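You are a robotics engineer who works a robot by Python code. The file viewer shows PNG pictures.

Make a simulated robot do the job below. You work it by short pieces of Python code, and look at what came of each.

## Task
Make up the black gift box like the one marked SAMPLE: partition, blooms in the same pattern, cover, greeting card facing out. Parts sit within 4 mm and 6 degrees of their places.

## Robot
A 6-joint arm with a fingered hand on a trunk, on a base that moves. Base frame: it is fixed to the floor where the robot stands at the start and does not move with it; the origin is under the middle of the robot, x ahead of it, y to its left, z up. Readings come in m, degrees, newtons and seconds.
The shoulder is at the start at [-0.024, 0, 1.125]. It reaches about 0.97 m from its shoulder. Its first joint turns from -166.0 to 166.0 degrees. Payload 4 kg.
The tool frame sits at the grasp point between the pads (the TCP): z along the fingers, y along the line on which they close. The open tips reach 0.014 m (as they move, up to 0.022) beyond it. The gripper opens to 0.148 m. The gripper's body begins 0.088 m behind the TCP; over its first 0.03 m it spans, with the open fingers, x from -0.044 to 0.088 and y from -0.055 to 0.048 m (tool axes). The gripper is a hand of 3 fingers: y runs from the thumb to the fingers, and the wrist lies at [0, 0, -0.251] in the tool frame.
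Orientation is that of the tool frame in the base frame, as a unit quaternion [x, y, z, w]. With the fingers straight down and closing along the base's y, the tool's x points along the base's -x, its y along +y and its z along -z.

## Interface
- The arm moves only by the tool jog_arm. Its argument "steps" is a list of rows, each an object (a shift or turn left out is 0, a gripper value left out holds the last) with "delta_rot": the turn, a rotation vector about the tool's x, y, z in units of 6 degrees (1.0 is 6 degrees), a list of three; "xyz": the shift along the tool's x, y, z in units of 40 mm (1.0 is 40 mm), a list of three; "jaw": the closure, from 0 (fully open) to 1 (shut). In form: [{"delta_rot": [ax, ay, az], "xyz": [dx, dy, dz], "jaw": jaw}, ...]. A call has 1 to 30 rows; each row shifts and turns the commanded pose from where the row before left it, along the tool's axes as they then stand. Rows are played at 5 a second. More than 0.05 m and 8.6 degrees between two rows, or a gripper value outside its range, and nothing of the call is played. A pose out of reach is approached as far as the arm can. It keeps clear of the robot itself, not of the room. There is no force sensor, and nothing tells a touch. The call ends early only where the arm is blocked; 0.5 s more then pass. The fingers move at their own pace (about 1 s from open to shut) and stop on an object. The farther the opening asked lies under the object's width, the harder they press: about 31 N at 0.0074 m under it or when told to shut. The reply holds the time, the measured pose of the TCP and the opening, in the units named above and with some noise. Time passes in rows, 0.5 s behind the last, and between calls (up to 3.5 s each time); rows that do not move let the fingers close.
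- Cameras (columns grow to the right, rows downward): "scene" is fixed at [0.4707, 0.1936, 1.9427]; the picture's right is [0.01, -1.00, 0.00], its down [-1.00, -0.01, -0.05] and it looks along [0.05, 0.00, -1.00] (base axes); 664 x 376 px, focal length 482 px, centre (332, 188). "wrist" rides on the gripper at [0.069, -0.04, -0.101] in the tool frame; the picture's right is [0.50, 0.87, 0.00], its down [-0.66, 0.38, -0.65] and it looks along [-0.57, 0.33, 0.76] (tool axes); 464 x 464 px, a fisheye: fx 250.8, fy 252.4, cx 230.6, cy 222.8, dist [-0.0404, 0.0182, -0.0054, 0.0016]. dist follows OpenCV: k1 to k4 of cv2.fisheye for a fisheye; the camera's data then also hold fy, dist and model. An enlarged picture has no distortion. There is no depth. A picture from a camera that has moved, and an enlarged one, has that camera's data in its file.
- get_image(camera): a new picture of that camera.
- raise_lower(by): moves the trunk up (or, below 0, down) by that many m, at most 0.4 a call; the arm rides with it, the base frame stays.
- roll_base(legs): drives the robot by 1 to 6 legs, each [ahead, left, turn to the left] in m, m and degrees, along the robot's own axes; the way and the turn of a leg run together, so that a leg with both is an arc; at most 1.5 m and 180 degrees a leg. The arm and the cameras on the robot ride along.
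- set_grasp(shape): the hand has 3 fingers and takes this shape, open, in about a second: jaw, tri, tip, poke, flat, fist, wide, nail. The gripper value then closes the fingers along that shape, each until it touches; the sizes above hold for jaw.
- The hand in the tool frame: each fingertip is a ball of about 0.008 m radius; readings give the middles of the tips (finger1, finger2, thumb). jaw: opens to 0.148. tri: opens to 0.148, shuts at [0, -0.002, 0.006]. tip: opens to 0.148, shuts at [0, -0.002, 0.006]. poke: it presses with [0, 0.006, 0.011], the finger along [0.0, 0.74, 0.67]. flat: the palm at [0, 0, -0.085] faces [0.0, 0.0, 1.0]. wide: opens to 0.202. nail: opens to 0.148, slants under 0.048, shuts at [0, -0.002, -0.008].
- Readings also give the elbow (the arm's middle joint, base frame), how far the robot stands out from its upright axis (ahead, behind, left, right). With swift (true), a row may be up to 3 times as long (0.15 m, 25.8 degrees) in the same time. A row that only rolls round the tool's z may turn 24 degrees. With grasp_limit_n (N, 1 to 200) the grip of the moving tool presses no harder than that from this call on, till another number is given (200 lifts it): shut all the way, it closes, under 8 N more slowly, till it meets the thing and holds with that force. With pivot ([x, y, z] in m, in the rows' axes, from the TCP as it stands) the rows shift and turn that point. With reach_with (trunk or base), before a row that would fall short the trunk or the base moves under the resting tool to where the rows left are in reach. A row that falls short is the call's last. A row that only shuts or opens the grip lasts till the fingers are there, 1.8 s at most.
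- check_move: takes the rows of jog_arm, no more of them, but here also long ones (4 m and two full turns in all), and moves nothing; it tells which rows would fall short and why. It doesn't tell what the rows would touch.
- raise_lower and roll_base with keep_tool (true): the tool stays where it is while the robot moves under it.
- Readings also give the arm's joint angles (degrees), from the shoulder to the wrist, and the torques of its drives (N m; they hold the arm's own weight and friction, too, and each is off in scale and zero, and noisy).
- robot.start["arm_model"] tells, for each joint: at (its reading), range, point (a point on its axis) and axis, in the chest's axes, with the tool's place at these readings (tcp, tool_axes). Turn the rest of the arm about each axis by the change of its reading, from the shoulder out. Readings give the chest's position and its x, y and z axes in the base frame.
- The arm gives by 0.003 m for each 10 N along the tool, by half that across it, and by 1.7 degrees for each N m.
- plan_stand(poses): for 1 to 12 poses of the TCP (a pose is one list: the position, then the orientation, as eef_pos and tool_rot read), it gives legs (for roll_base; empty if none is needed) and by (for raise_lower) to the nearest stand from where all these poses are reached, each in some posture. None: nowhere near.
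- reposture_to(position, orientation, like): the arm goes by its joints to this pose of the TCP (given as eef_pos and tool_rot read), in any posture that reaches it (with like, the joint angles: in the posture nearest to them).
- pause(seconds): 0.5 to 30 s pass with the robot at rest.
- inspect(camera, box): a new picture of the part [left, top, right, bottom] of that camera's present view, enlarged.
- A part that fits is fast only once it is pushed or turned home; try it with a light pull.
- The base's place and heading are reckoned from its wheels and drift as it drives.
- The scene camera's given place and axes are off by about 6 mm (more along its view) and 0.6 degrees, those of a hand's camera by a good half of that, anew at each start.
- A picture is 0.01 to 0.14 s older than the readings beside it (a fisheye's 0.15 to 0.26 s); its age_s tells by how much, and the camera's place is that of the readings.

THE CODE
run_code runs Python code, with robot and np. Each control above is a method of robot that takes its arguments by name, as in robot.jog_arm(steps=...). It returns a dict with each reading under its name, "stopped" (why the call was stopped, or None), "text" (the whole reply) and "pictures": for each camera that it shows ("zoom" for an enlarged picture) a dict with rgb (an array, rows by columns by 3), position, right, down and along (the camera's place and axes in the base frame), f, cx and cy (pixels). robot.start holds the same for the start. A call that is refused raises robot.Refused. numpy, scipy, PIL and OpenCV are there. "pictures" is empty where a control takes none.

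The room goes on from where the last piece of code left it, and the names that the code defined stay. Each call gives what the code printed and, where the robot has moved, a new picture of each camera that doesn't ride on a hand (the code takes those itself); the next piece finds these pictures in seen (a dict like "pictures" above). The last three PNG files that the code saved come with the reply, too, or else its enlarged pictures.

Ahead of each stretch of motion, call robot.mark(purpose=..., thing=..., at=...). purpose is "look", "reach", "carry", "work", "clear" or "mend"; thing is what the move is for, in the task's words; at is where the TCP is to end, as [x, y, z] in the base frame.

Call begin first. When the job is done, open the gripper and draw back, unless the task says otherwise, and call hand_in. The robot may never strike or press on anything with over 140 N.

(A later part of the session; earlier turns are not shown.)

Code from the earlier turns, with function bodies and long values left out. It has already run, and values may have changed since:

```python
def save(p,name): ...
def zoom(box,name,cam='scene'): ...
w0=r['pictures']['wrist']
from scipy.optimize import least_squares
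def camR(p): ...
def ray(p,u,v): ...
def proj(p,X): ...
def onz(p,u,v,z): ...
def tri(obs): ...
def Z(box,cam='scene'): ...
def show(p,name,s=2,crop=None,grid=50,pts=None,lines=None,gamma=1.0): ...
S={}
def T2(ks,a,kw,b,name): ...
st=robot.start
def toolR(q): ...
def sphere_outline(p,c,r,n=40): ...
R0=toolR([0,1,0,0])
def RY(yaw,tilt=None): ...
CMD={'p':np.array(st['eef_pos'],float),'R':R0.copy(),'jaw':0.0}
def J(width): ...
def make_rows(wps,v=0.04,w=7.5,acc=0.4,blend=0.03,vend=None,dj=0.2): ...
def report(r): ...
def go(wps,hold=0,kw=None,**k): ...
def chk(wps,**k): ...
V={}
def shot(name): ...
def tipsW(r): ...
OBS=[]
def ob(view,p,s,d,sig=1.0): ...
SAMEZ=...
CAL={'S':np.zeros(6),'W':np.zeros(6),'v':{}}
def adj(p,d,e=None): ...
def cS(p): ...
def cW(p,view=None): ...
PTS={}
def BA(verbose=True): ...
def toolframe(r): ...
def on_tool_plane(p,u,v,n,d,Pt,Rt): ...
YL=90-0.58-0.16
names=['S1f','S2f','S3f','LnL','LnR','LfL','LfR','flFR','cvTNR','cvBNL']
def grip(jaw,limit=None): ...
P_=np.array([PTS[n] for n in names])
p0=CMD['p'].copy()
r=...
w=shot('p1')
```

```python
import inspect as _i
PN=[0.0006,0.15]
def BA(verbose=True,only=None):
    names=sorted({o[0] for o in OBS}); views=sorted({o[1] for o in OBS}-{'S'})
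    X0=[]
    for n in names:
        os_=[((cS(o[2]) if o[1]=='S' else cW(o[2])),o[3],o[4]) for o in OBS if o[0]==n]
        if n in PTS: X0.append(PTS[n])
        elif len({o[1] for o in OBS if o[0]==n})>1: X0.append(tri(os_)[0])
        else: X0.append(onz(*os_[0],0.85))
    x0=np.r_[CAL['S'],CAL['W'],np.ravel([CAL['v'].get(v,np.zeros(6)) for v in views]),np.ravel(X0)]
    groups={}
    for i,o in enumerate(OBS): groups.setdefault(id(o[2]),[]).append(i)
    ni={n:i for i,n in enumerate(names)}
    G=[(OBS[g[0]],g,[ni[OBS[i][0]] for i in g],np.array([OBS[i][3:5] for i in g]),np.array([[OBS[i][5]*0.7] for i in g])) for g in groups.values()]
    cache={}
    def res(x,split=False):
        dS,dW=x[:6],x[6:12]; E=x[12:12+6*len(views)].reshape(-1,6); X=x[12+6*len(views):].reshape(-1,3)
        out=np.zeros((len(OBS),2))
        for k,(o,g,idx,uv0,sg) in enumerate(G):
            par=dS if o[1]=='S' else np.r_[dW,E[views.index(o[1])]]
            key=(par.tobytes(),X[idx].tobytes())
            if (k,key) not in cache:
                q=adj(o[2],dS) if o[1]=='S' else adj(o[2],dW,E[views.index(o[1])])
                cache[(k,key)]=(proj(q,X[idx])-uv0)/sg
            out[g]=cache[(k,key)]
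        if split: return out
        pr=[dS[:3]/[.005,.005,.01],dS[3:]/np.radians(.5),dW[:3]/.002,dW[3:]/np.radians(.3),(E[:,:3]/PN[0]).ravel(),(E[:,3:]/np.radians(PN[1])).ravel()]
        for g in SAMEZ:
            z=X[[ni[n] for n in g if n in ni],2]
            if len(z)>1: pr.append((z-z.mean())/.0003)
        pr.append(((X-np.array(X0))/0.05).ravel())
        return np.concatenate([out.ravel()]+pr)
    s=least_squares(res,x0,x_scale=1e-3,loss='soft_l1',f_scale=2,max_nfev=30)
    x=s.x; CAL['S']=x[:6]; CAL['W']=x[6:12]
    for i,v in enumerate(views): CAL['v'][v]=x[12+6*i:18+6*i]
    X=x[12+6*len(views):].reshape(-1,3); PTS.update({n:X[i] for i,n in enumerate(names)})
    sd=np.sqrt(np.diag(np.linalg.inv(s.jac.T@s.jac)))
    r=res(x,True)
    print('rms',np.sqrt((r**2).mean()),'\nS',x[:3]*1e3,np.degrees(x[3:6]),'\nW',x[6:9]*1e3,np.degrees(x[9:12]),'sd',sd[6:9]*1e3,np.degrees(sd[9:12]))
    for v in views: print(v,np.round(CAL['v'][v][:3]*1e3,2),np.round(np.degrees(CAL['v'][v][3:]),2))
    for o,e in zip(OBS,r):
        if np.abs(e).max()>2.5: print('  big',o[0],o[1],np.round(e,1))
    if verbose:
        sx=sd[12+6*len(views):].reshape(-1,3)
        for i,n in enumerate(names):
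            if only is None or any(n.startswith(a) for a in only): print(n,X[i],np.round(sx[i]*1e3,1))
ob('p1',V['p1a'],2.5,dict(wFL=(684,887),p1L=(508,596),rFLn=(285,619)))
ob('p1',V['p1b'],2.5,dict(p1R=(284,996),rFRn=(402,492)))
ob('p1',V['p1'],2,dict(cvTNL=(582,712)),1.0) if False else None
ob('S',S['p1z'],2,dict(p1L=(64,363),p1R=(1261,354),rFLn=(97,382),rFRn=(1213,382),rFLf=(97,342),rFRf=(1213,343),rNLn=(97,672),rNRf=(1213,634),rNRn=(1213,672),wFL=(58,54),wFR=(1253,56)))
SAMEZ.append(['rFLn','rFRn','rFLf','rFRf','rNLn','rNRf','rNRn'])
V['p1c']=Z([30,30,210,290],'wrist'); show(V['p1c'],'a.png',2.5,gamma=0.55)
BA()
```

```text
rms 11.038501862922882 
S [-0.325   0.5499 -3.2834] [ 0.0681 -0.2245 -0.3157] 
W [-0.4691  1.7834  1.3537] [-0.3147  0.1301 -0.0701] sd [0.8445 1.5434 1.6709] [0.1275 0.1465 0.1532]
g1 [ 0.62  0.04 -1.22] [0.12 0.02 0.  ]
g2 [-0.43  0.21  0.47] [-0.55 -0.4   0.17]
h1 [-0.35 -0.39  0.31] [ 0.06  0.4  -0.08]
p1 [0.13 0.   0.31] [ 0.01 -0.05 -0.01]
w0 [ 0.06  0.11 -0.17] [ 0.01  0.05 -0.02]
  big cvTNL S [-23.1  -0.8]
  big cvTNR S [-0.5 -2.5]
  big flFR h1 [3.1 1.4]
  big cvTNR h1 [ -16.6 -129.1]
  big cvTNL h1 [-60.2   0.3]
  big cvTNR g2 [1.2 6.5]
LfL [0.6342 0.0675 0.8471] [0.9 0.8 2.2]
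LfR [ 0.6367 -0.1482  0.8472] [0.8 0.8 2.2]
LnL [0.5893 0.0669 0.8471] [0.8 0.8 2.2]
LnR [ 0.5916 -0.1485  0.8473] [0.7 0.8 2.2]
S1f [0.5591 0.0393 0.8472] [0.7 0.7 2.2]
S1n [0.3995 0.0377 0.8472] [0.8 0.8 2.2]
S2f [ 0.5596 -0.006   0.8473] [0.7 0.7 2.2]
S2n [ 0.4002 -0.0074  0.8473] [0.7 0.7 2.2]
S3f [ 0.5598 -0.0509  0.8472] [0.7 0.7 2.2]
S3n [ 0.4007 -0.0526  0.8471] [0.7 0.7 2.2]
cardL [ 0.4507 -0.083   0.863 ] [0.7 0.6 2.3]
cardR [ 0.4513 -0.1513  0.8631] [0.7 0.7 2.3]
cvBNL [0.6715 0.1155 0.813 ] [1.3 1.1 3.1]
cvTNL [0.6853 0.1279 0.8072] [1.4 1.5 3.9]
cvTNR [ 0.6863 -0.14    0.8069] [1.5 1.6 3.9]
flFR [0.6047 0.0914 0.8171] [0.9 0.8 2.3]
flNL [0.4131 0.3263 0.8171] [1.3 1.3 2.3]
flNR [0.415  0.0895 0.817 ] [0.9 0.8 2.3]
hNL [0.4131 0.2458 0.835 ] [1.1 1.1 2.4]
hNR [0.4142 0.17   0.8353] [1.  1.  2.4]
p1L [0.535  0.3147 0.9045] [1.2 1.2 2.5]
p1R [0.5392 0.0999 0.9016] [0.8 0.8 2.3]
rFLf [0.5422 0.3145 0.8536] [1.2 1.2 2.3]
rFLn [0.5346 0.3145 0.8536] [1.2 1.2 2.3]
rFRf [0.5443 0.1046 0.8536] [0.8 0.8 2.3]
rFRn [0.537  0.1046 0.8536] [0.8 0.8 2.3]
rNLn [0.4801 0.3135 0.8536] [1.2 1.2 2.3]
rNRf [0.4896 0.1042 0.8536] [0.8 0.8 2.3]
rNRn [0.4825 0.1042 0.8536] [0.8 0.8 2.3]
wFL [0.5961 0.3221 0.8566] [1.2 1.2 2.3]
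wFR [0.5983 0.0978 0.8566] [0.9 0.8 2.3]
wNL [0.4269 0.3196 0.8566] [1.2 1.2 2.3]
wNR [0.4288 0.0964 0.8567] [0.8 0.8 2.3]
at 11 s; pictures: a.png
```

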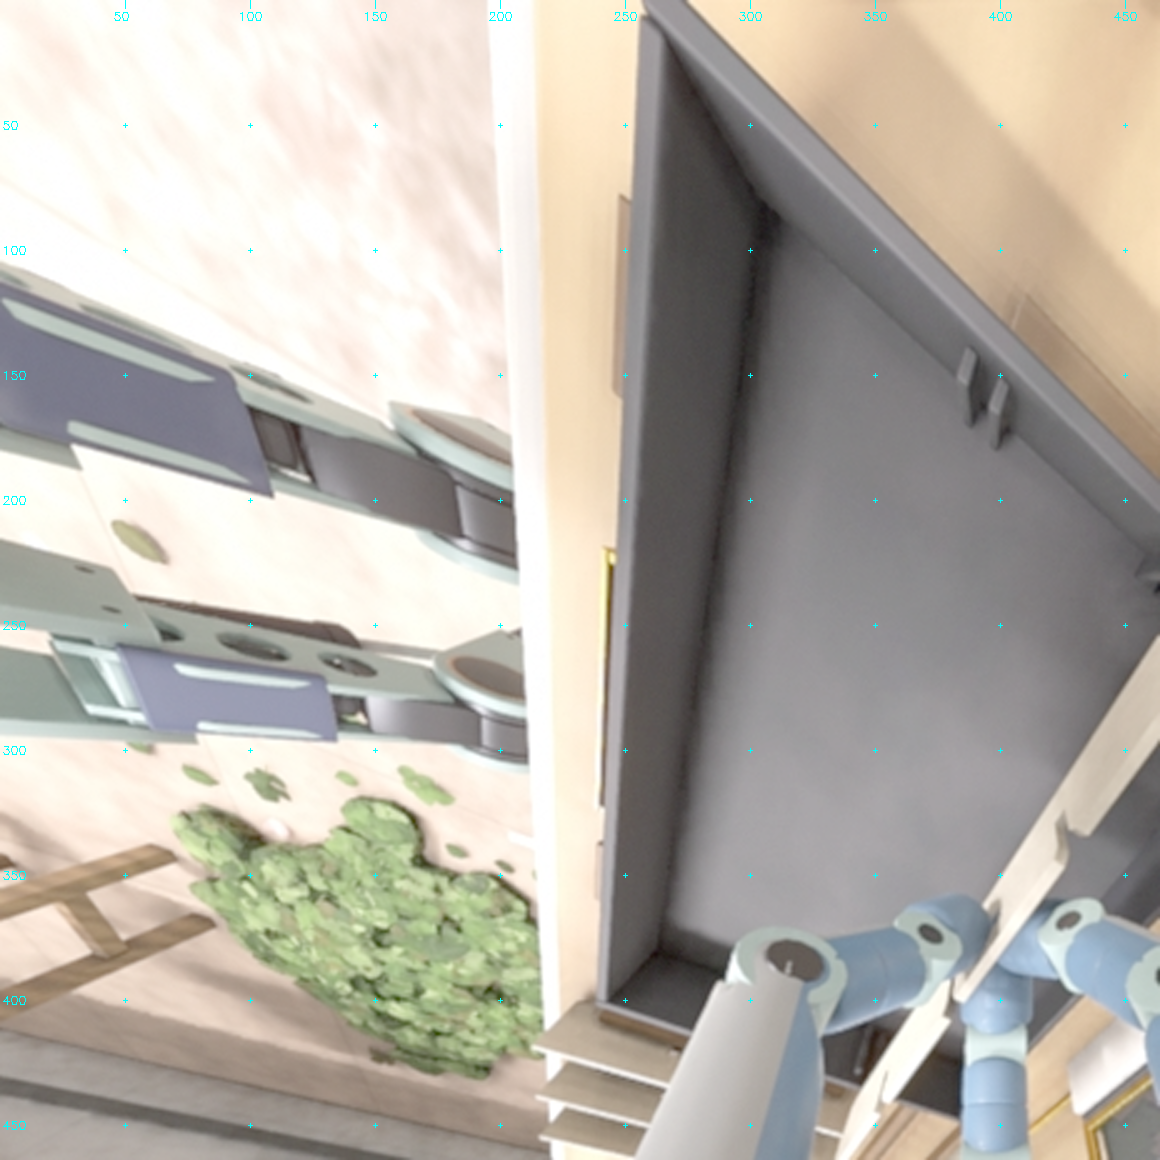

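```python
OBS[:]=[o for o in OBS if not(o[0]=='cvTNR' and o[1]=='g2')]
for n in ('cvTNL','cvTNR'): PTS.pop(n)
ob('p1',V['p1c'],2.5,dict(wNR=(597,1006),rNLn=(967,366),rNLf=(999,398)))
SAMEZ[-1].append('rNLf')
BA(only=['p1','r','w','L','cv'])
q=cW(V['p1a'],'p1'); 
def on_plane(p,u,v,n,X0):
    o,d=ray(p,u,v); n=np.array(n,float); return o+d*(n@(np.array(X0)-o))/(n@d)
ax=PTS['p1L']-PTS['p1R']; print('len',np.linalg.norm(ax)); ax/=np.linalg.norm(ax); print(ax)
for u,v in [(494,582),(522,610),(358,612)]: print(on_plane(q,u/2.5,v/2.5,ax,PTS['p1L']))
q=cW(V['p1b'],'p1')
for u,v in [(267,991),(301,1001),(377,667)]: print(on_plane(q,u/2.5,v/2.5,ax,PTS['p1R']))
# the same for the strip in its rack
q=cW(V['g1a'],'g1')
for u,v in [(683,392),(706,415),(568,417)]: print(on_plane(q,u/2.5,v/2.5,[-0.01,1,0],PTS['LnL']))
```

```text
rms 0.48567674058978355 
S [-0.3775 -1.971  -2.549 ] [-0.0777 -0.2157 -0.3346] 
W [-1.2248  1.8174  1.6985] [-0.1371  0.2509 -0.0361] sd [0.8462 1.5585 1.709 ] [0.1149 0.1411 0.1441]
g1 [ 0.75  0.27 -1.06] [ 0.08  0.03 -0.  ]
g2 [-0.35  0.25 -0.21] [-0.06  0.    0.06]
h1 [-0.72 -0.44  1.05] [ 0.03  0.06 -0.01]
p1 [ 0.2  -0.24  0.16] [ 0.02 -0.09  0.04]
w0 [0.09 0.13 0.04] [ 0.06 -0.07 -0.03]
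LfL [0.6341 0.0675 0.8466] [0.9 0.8 2.2]
LfR [ 0.6365 -0.1481  0.8467] [0.8 0.8 2.3]
LnL [0.5891 0.067  0.8467] [0.8 0.8 2.3]
LnR [ 0.5915 -0.1485  0.8467] [0.7 0.8 2.3]
cvBNL [0.6707 0.1156 0.8148] [1.3 1.1 3.1]
cvTNL [0.6693 0.1158 0.8866] [1.1 1.  2.4]
cvTNR [ 0.67   -0.1165  0.8867] [1.  1.1 2.4]
p1L [0.5349 0.3146 0.9028] [1.2 1.2 2.5]
p1R [0.539  0.0998 0.9007] [0.8 0.8 2.3]
rFLf [0.5419 0.3144 0.8526] [1.2 1.2 2.4]
rFLn [0.5343 0.3144 0.8526] [1.2 1.2 2.3]
rFRf [0.5441 0.1045 0.8526] [0.8 0.8 2.4]
rFRn [0.5368 0.1044 0.8526] [0.8 0.8 2.3]
rNLf [0.4873 0.3139 0.8526] [1.2 1.2 2.4]
rNLn [0.4799 0.3137 0.8526] [1.2 1.2 2.3]
rNRf [0.4894 0.1041 0.8526] [0.8 0.8 2.4]
rNRn [0.4823 0.104  0.8526] [0.8 0.8 2.4]
wFL [0.5957 0.322  0.8563] [1.2 1.2 2.3]
wFR [0.598  0.0977 0.8564] [0.9 0.8 2.3]
wNL [0.4267 0.3195 0.8564] [1.2 1.2 2.3]
wNR [0.4287 0.0962 0.8565] [0.8 0.8 2.3]
len 0.21491144328088108
[-0.019   0.9998  0.01  ]
[0.5335 0.3146 0.9027]
[0.5365 0.3147 0.9029]
[0.5353 0.3149 0.872 ]
[0.5376 0.0997 0.9006]
[0.5404 0.0998 0.9008]
[0.5396 0.1001 0.8689]
[0.5876 0.067  0.8466]
[0.5905 0.0671 0.8468]
[0.5875 0.067  0.8181]
at 11 s; pictures: none, as the robot has not moved
```

```python
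def frame(o,yax,zax):
    y=np.array(yax,float); y/=np.linalg.norm(y); z=np.array(zax,float); z-=y*(z@y); z/=np.linalg.norm(z)
    T=np.eye(4); T[:3,:3]=np.c_[np.cross(y,z),y,z]; T[:3,3]=o; return T
def Tcmd():
    T=np.eye(4); T[:3,:3]=CMD['R']; T[:3,3]=CMD['p']; return T
def retarget(Tcur,Tdes):
    T=Tdes@np.linalg.inv(Tcur)@Tcmd(); return T[:3,3].copy(),T[:3,:3].copy()
BY=np.array([-np.sin(np.radians(0.63)),np.cos(np.radians(0.63)),0]); BX=np.cross(BY,[0,0,1.])
cur=frame((PTS['p1L']+PTS['p1R'])/2,PTS['p1L']-PTS['p1R'],[-np.sin(np.radians(3.5)),0,1])
des=frame([0.5393,0.2092,0.894],BY,[0,0,1])
p,R=retarget(cur,des); print(p,p-CMD['p'])
r=go([(p,R)],hold=2,v=0.01,w=3)
V['p2a']=Z([270,10,400,140],'wrist'); V['p2b']=Z([130,215,240,325],'wrist')
show(V['p2a'],'a.png',2.5,gamma=0.55); show(V['p2b'],'b.png',2.5,gamma=0.55)
S['p2z']=Z([273,150,383,212]); show(S['p2z'],'c.png',2,gamma=0.7)
```

```text
[0.5447 0.2261 0.8857] [ 0.002   0.0019 -0.0083]
t 12.3 pos [0.5433 0.2267 0.886 ] err mm [-1.4  0.6  0.3] rot err [ 0.1   0.08 -0.2 ] w 0.0033 stop None
at 12 s; pictures: scene, a.png, b.png, c.png
```

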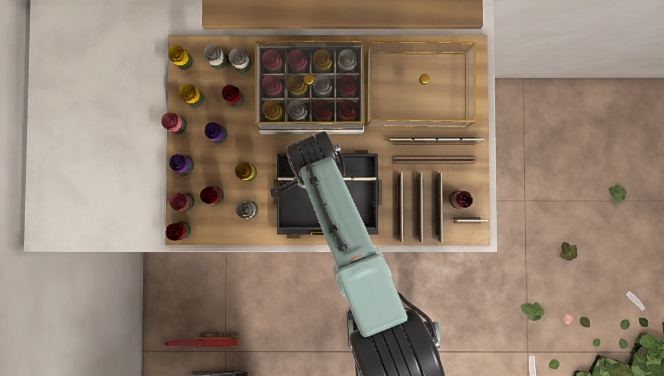

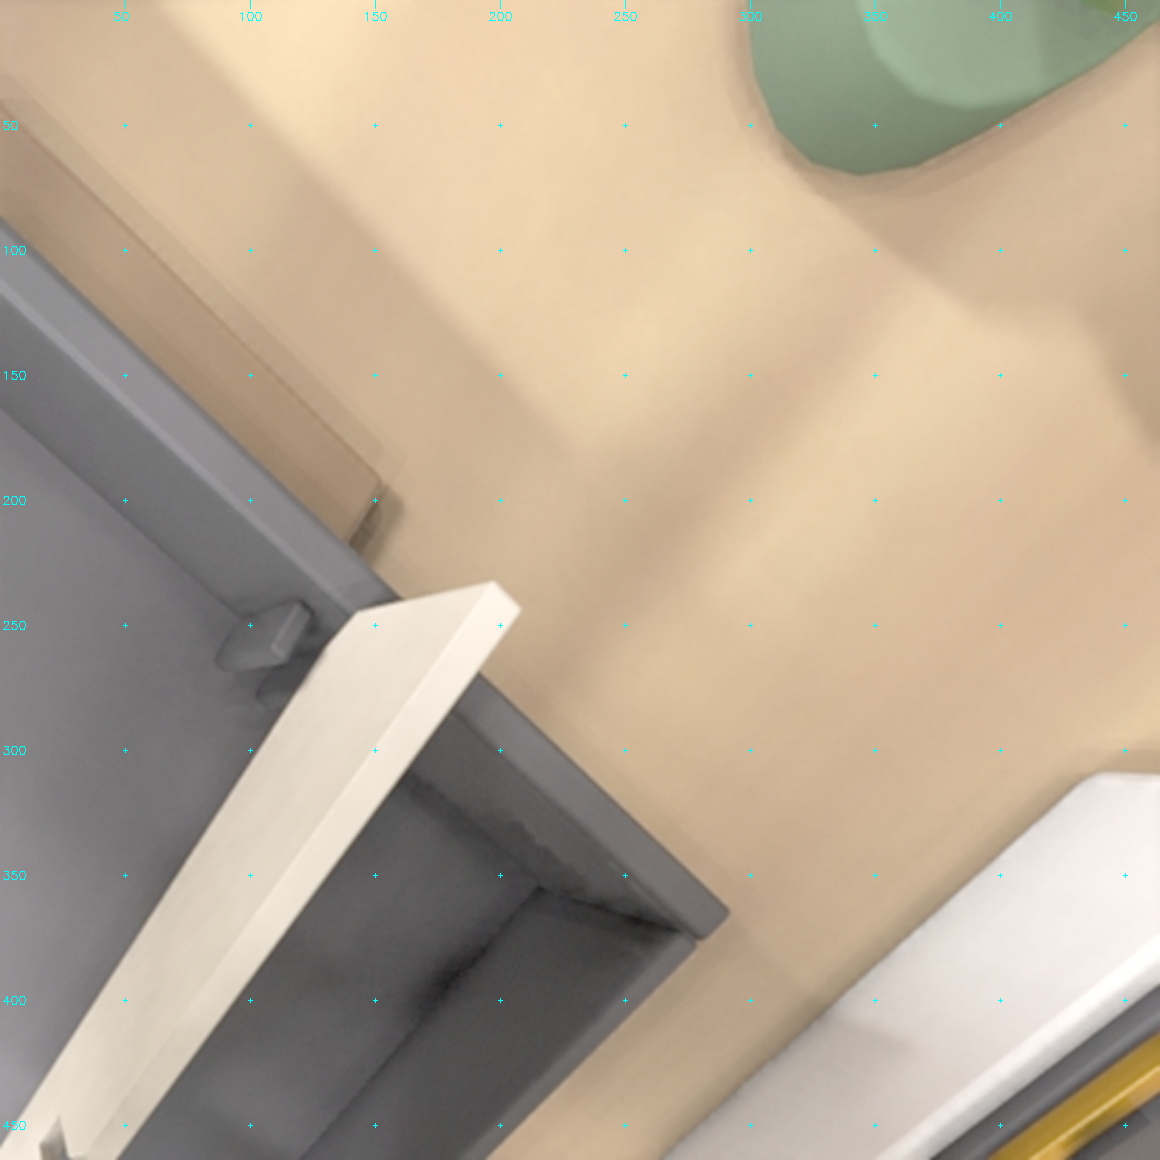

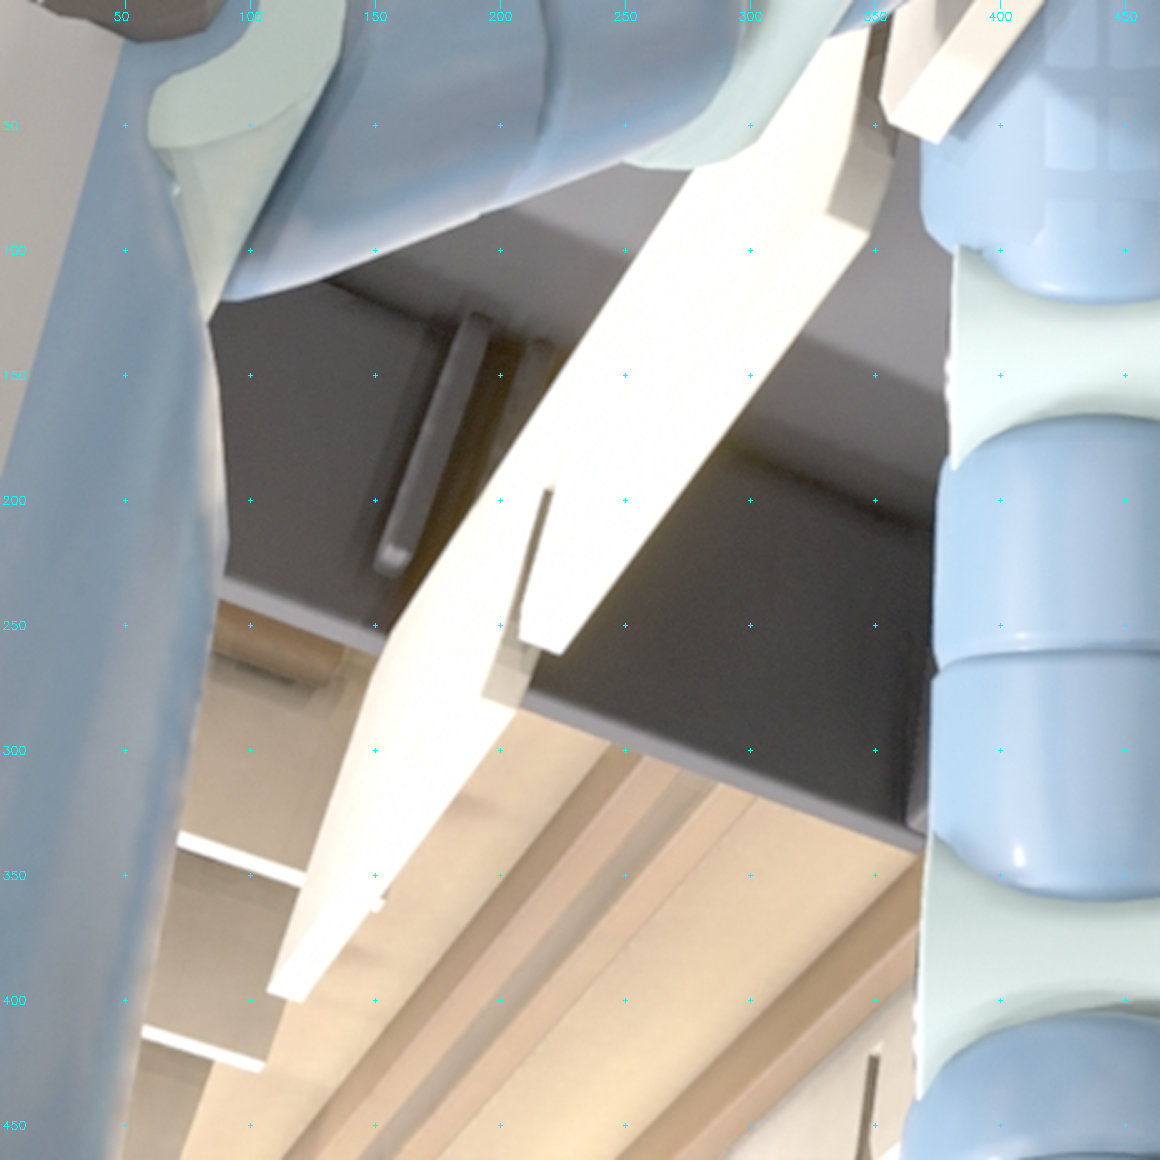

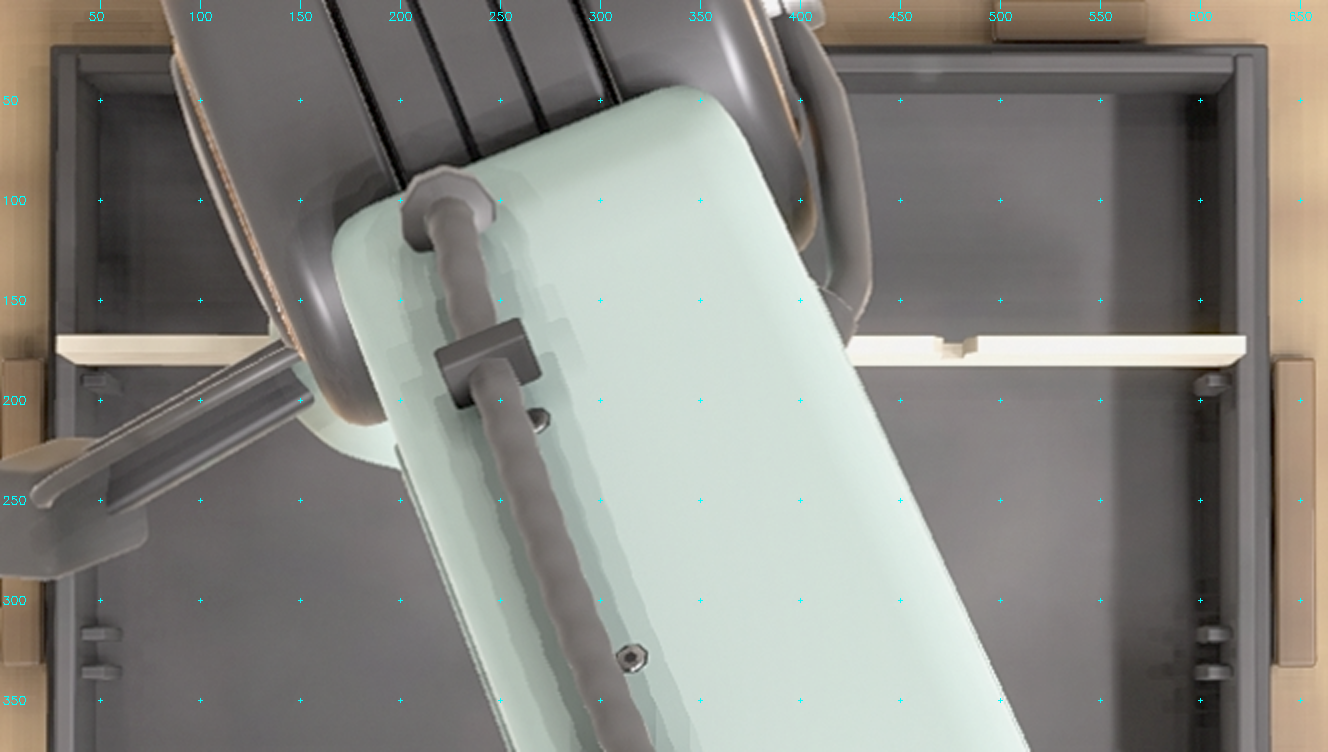

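```python
ob('p2',V['p2a'],2.5,dict(wFL=(730,912),p2L=(508,595),rFLn=(288,632)))
ob('p2',V['p2b'],2.5,dict(p2R=(285,997),rFRn=(393,560),S1f=(381,905),S3f=(263,1066)) if False else dict(p2R=(285,997),rFRn=(393,560),S1f=(383,906)))
ob('S',S['p2z'],2,dict(p2L=(56,343),p2R=(1245,345),rNLf=(100,633)))
BA(only=['p2','rF'])
```

```text
rms 0.5215386240541593 
S [ 1.1572 -3.0221 -2.2658] [-0.1094 -0.2821 -0.2579] 
W [-1.2497  1.9087  2.3939] [-0.0544  0.2073 -0.0018] sd [0.7943 1.6121 1.7613] [0.1056 0.1268 0.1339]
g1 [ 0.79  0.27 -0.95] [ 0.04  0.03 -0.01]
g2 [-0.29  0.25 -0.15] [-0.06  0.    0.06]
h1 [-0.63 -0.49  1.13] [ 0.02  0.04 -0.03]
p1 [ 0.65 -0.22 -0.97] [ 0.11 -0.15  0.08]
p2 [-0.56 -0.01  0.94] [ 0.02  0.06 -0.03]
w0 [0.08 0.19 0.09] [ 0.03 -0.11 -0.02]
p2L [0.5398 0.3172 0.8915] [1.1 1.  2.7]
p2R [0.5414 0.1016 0.892 ] [0.7 0.8 2.3]
rFLf [0.5427 0.3144 0.8503] [1.1 1.  2.4]
rFLn [0.5351 0.3143 0.8503] [1.  1.  2.4]
rFRf [0.5446 0.104  0.8503] [0.8 0.7 2.4]
rFRn [0.5374 0.104  0.8503] [0.7 0.8 2.3]
at 12 s; pictures: none, as the robot has not moved
```

```python
p0=CMD['p'].copy()
r=go([(p0+[-0.0005,0,-0.012],),(p0+[-0.0005,0,-0.039],)],v=0.008,acc=0.5,hold=1)
print(r['fingertips'],r['joint torques'])
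V['p3a']=Z([270,10,400,140],'wrist'); V['p3b']=Z([130,215,240,325],'wrist')
show(V['p3a'],'a.png',2,gamma=0.55); show(V['p3b'],'b.png',2,gamma=0.55)
S['p3z']=Z([273,150,383,212]); show(S['p3z'],'c.png',2,gamma=0.7)
```

```text
t 13.7 pos [0.5439 0.2267 0.8485] err mm [-0.3  0.6  1.8] rot err [ 0.1   0.08 -0.2 ] w 0.0033 stop None
[[0.0046, 0.0039, 0.0057], [-0.0051, 0.0039, 0.0053], [0.0, -0.0091, 0.0048]] [-0.53, -24.13, 0.88, -6.22, -0.05, 0.04, -0.08]
at 14 s; pictures: scene, a.png, b.png, c.png
```

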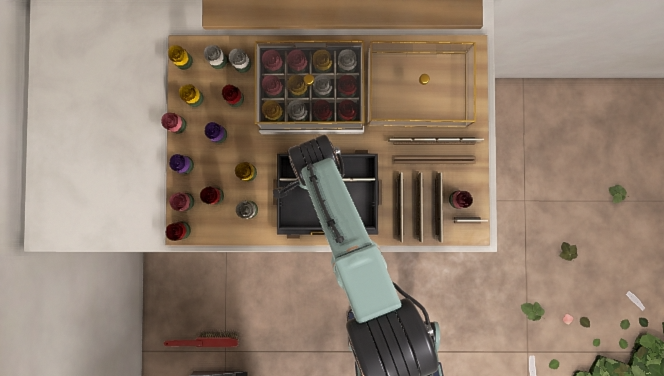

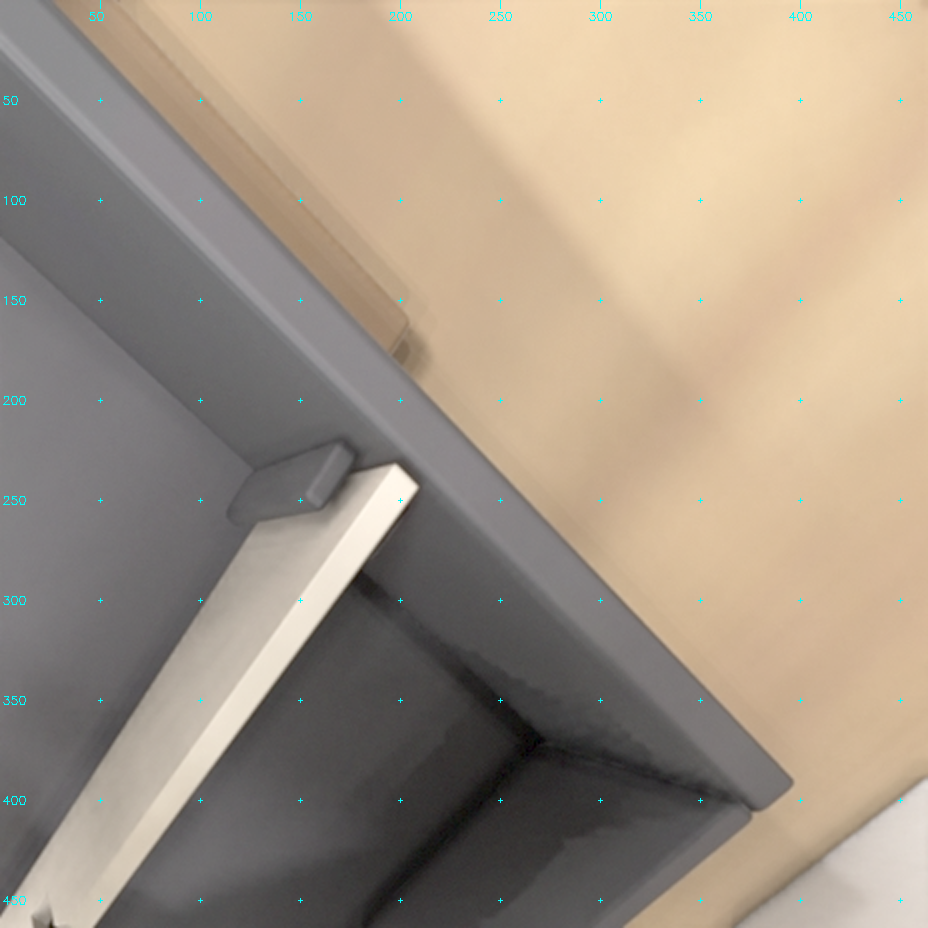

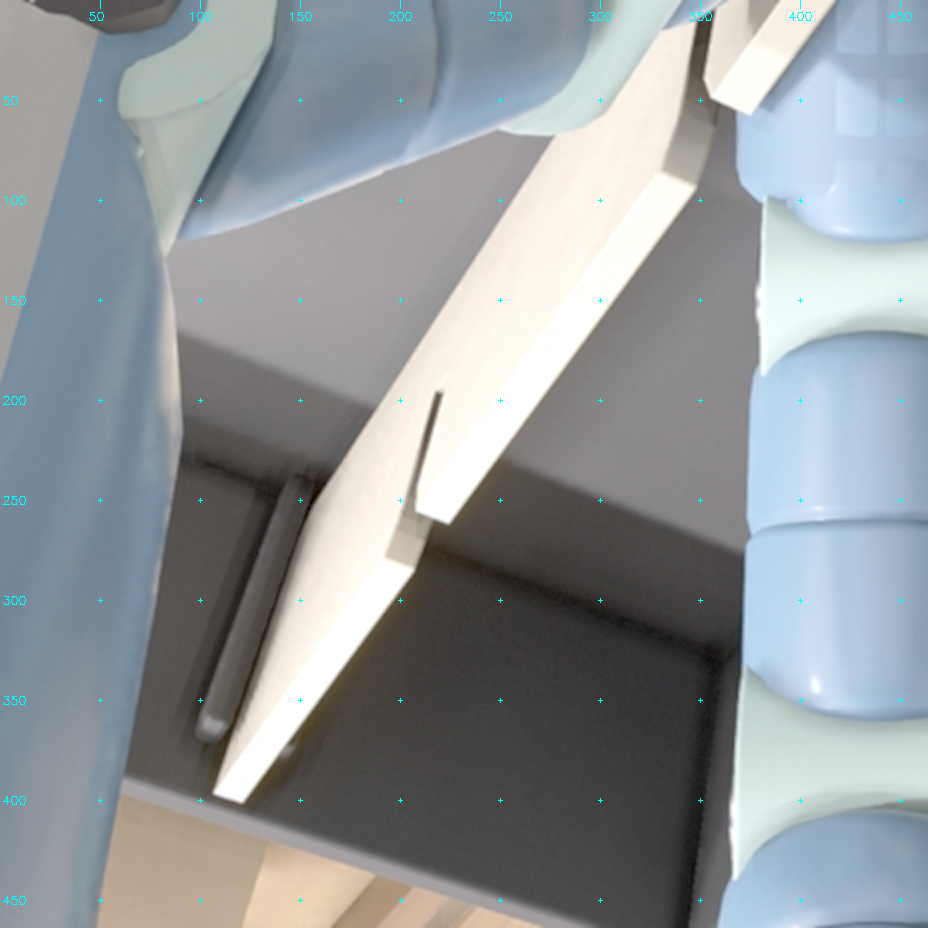

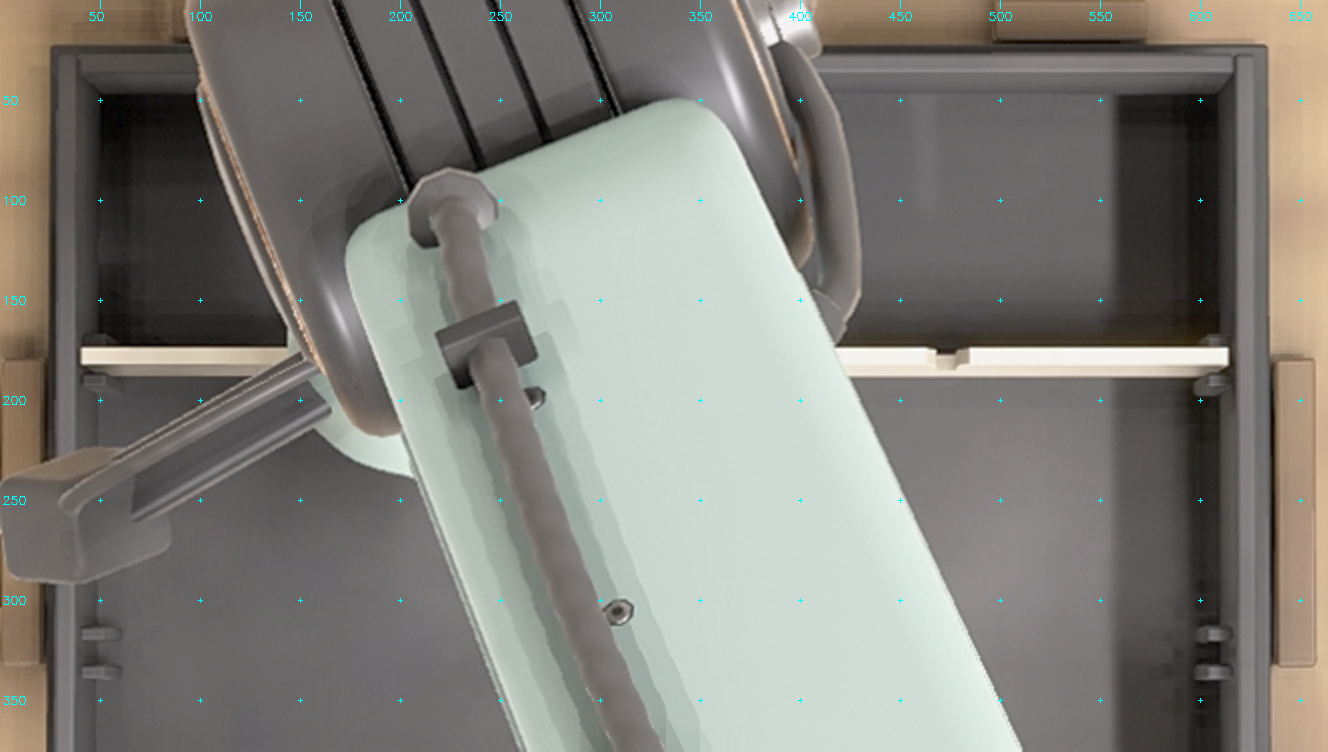

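```python
def tool_from_cam(p):
    "tool pose from a nominal wrist picture"
    Rc=camR(p); Rct=R0.T@camR(w0); Rt=Rc@Rct.T; oc=R0.T@(w0['position']-np.array(st['eef_pos']))
    return np.array(p['position'])-Rt@oc,Rt
for nm,p,th,f1 in (('open30',V['h1'],[(102.5,198.75),(171.5,180)],[(362,202),(303,171)]),('shut',V['p1'],[(131,206),(198,192)],[(326.5,213.5),(272,185.5)]),('open',w0,[(60,197),(76,142)],[(406,199),(387,143)])):
    Pt,Rt=tool_from_cam(p); q=cW(p)
    for (u,v),hw in zip(th,(0.0115,0.0095)): print(nm,'thumb',on_tool_plane(q,u,v,[1,0,0],hw,Pt,Rt))
    for (u,v),hw in zip(f1,(0.0115,0.0095)):
        a=on_tool_plane(q,u,v,[0.5,-0.866,0],hw,Pt,Rt); print(nm,'f1 r,z',a@[0.866,0.5,0],a[2])
Pt,Rt=tool_from_cam(V['h1']); q=cW(V['h1'])
for u,v in [(76,200),(85,186),(100,183),(127,205)]: print(on_tool_plane(q,u,v,[1,0,0],0.0115,Pt,Rt))
```

```text
open30 thumb [ 0.0115 -0.0535 -0.0431]
open30 thumb [ 0.0095 -0.0345 -0.0153]
open30 f1 r,z 0.05151737953092399 -0.04338093949476864
open30 f1 r,z 0.038356041316602 -0.010832393238342411
shut thumb [ 0.0115 -0.0442 -0.041 ]
shut thumb [ 0.0095 -0.0226 -0.0153]
shut f1 r,z 0.03946109891939778 -0.04171334402456082
shut f1 r,z 0.023800964528250593 -0.011211182683619175
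open thumb [ 0.0115 -0.0655 -0.0499]
open thumb [ 0.0095 -0.0778 -0.0178]
open f1 r,z 0.06450351990131377 -0.04997339159924387
open f1 r,z 0.07661179738838242 -0.01663526466459854
[ 0.0115 -0.0606 -0.0482]
[ 0.0115 -0.0609 -0.0411]
[ 0.0115 -0.0572 -0.0369]
[ 0.0115 -0.0455 -0.0413]
at 14 s; pictures: none, as the robot has not moved
```

```python
p0=CMD['p'].copy()
r=go([(p0+[-0.0008,0,-0.0038],)],v=0.008,acc=0.5)
robot.mark(purpose='clear',thing='long partition strip',at=[0.543,0.226,0.895])
r=grip(J(0.018))
S['l1z']=Z([273,150,383,212]); V['l1a']=Z([270,10,400,140],'wrist'); V['l1b']=Z([130,215,240,325],'wrist')
show(V['l1a'],'a.png',2,gamma=0.55)
PIN=np.array([0,-0.0032,0.0054])
Rg=RY(89.3,[0,-10,0]); pg=np.array([0.6353,-0.024,0.8356])-Rg@PIN; print(pg)
robot.mark(purpose='reach',thing='far long partition strip',at=pg.tolist())
p0=CMD['p'].copy()
r=go([(p0+[0,0,0.05],),(pg+[-0.004,0,0.055],Rg),(pg+[0,0,0.025],)],v=0.04,blend=0.025,hold=2)
V['g3a']=Z([180,20,400,200],'wrist'); V['g3b']=Z([130,140,410,370],'wrist')
P_=np.array([PTS[n] for n in ['S1f','S2f','S3f','LfL','LfR','flFR','cvTNR','cvBNL','cvTNL']])
show(cW(V['g3a']),'b.png',2.5,pts=P_); show(cW(V['g3b']),'c.png',2.5,pts=P_)
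```

```text
t 14.3 pos [0.5434 0.2255 0.8454] err mm [ 0.  -0.6  2.5] rot err [ 0.1   0.08 -0.2 ] w 0.003 stop None
t 15.3 pos [0.5433 0.2263 0.8438] err mm [-0.1  0.2  0.9] rot err [ 0.1   0.08 -0.2 ] w 0.0196 stop None
[[0.0139, 0.0081, 0.0057], [-0.0136, 0.0086, 0.0048], [0.0001, -0.0183, 0.0058]]
[ 0.6375 -0.024   0.8415]
t 17.8 pos [ 0.6343 -0.0263  0.8657] err mm [-3.2 -2.3 -0.8] rot err [-0.18  0.01 -0.06] w 0.0196 stop None
at 18 s; pictures: scene, a.png, b.png, c.png
```

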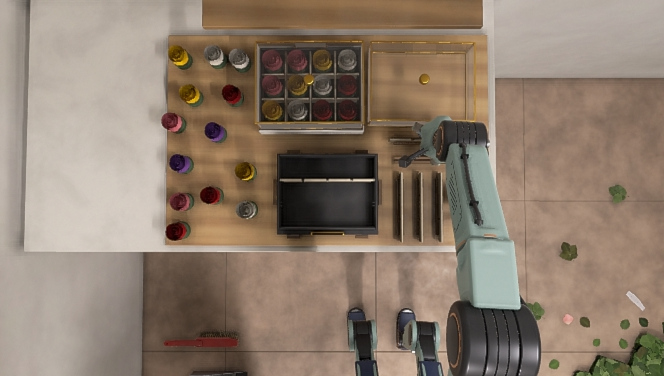

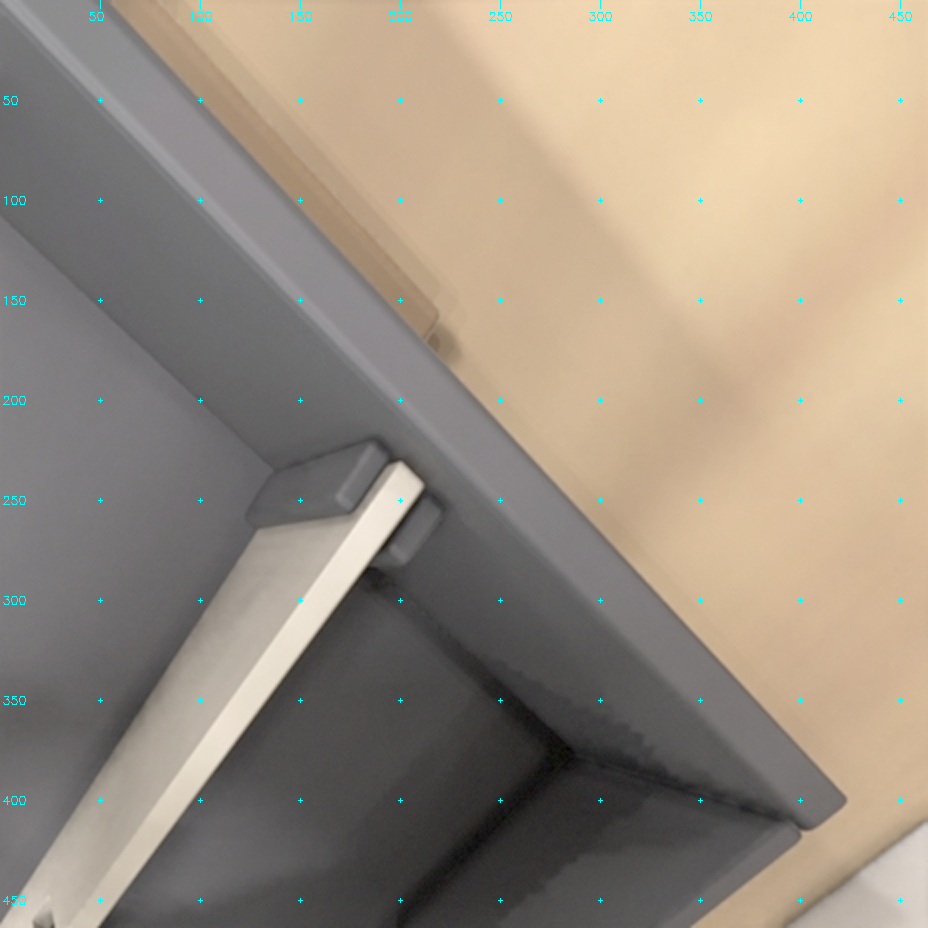

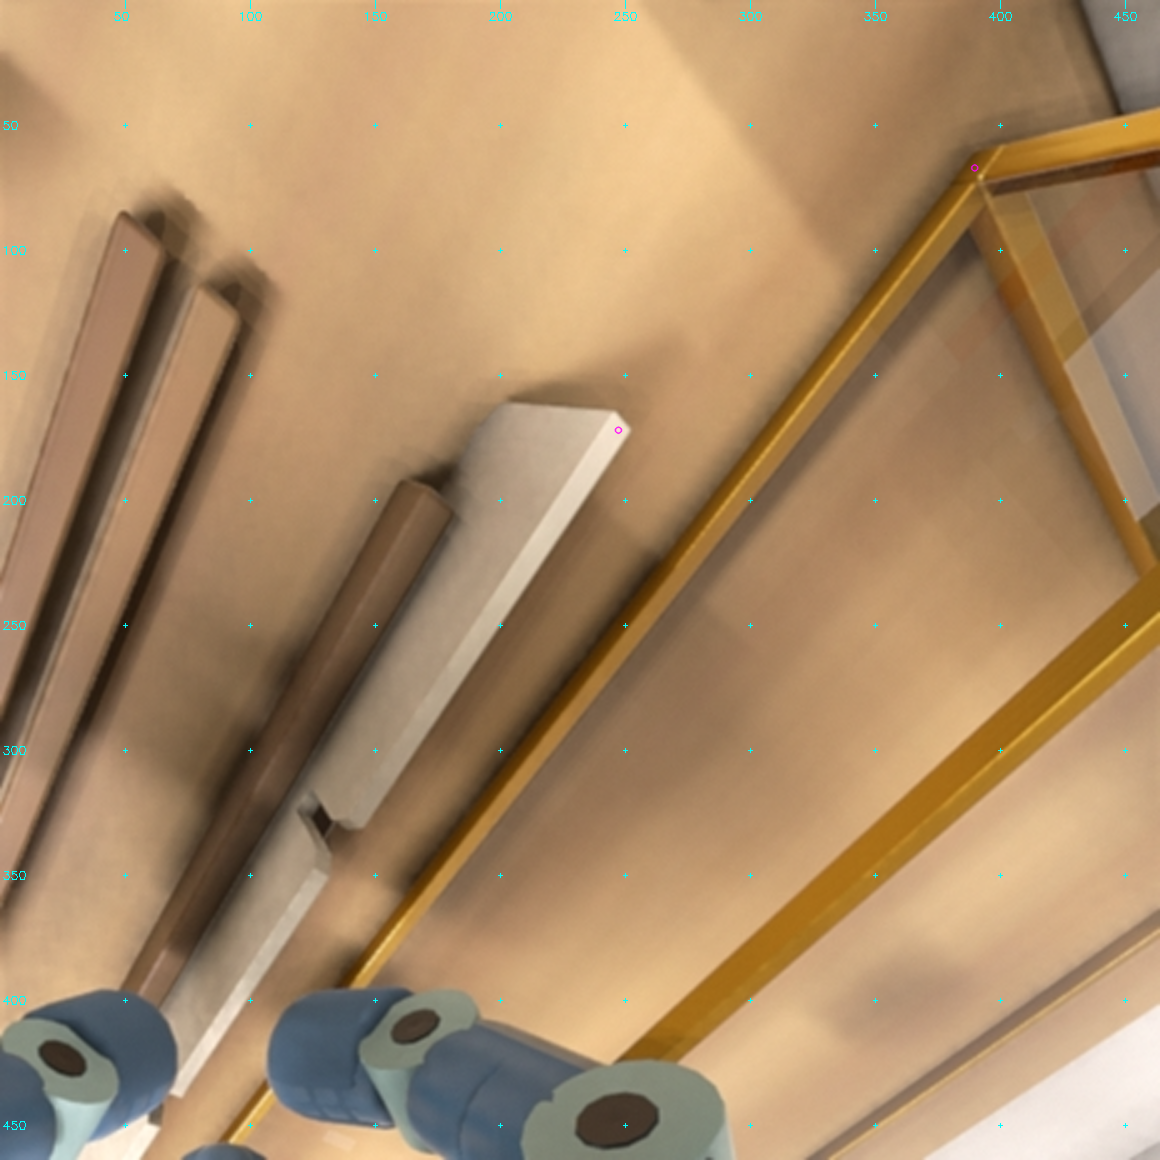

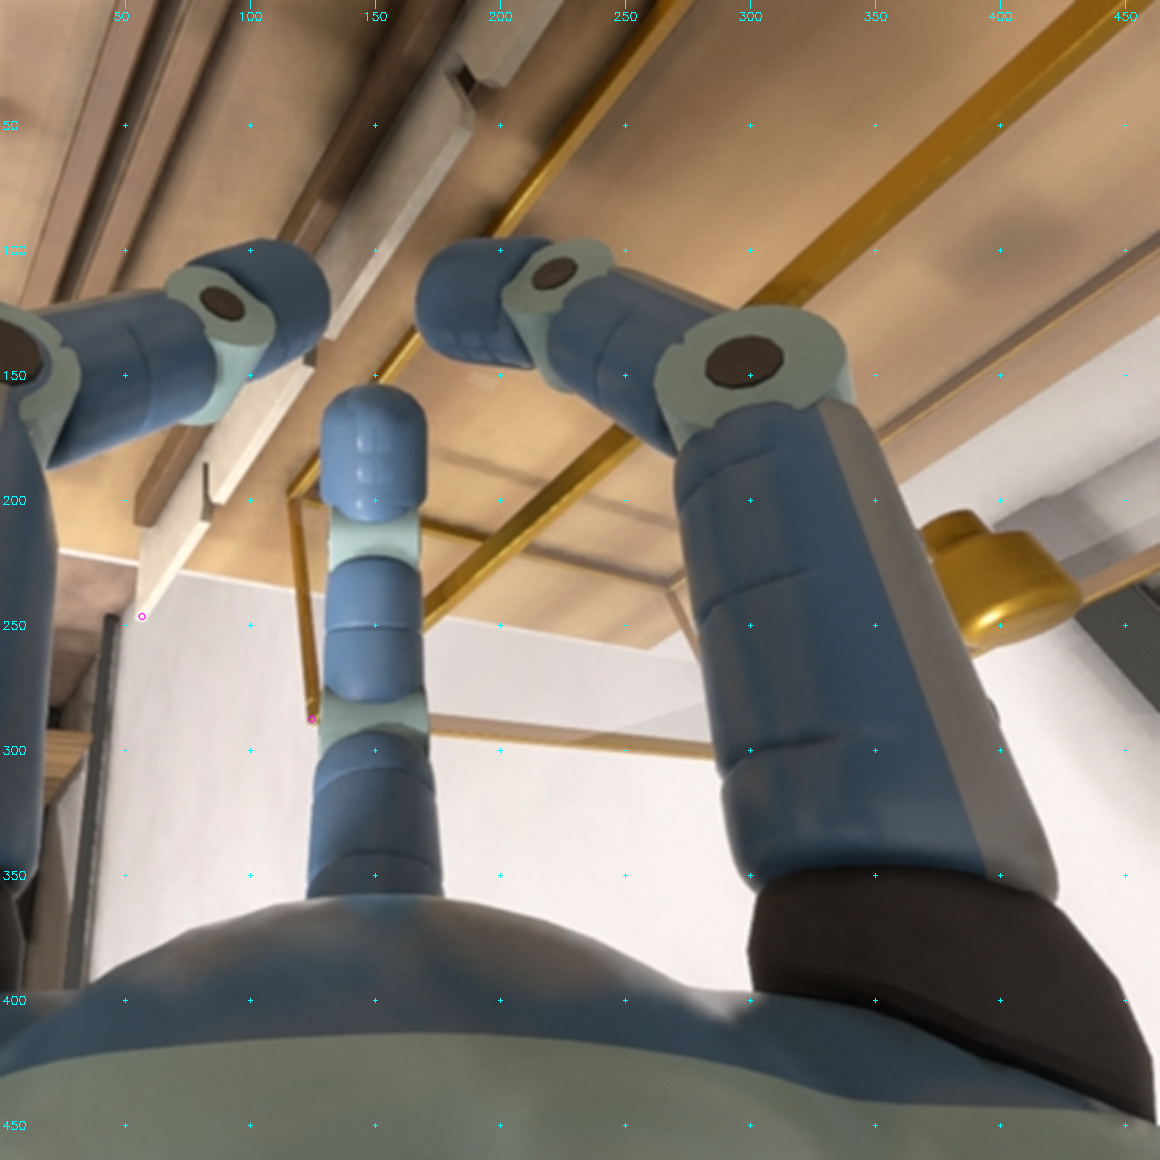

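```python
ob('g3',V['g3a'],2.5,dict(LfL=(623,420),cvBNL=(975,152)),1.2)
ob('g3',V['g3b'],2.5,dict(cvTNR=(310,722)),1.5)
r=go([(pg+[0.0018,0.002,0.012],),(pg+[0.0018,0.002,0],)],v=0.015,acc=0.5)
print(r['fingertips'])
V['g4b']=Z([130,140,410,370],'wrist'); show(cW(V['g4b']),'a.png',2,pts=P_)
r=grip(1.0,8)
V['g5b']=Z([130,140,410,370],'wrist'); show(cW(V['g5b']),'b.png',2,pts=P_)
V['g5a']=Z([180,20,400,200],'wrist'); show(cW(V['g5a']),'c.png',2,pts=P_)
```

```text
t 18.8 pos [ 0.6382 -0.0235  0.8415] err mm [-1.1 -1.5  0. ] rot err [-0.18  0.01 -0.06] w 0.0196 stop None
[[0.0133, 0.0088, 0.006], [-0.0144, 0.0094, 0.0055], [-0.0005, -0.0165, 0.0051]]
t 19.9 pos [ 0.6383 -0.0236  0.8417] err mm [-1.  -1.6  0.2] rot err [-0.18  0.01 -0.06] w 0.0016 stop None
[[0.007, 0.0037, 0.0067], [-0.0073, 0.0031, 0.0074], [-0.0007, -0.0131, 0.0067]]
at 20 s; pictures: scene, a.png, b.png, c.png
```

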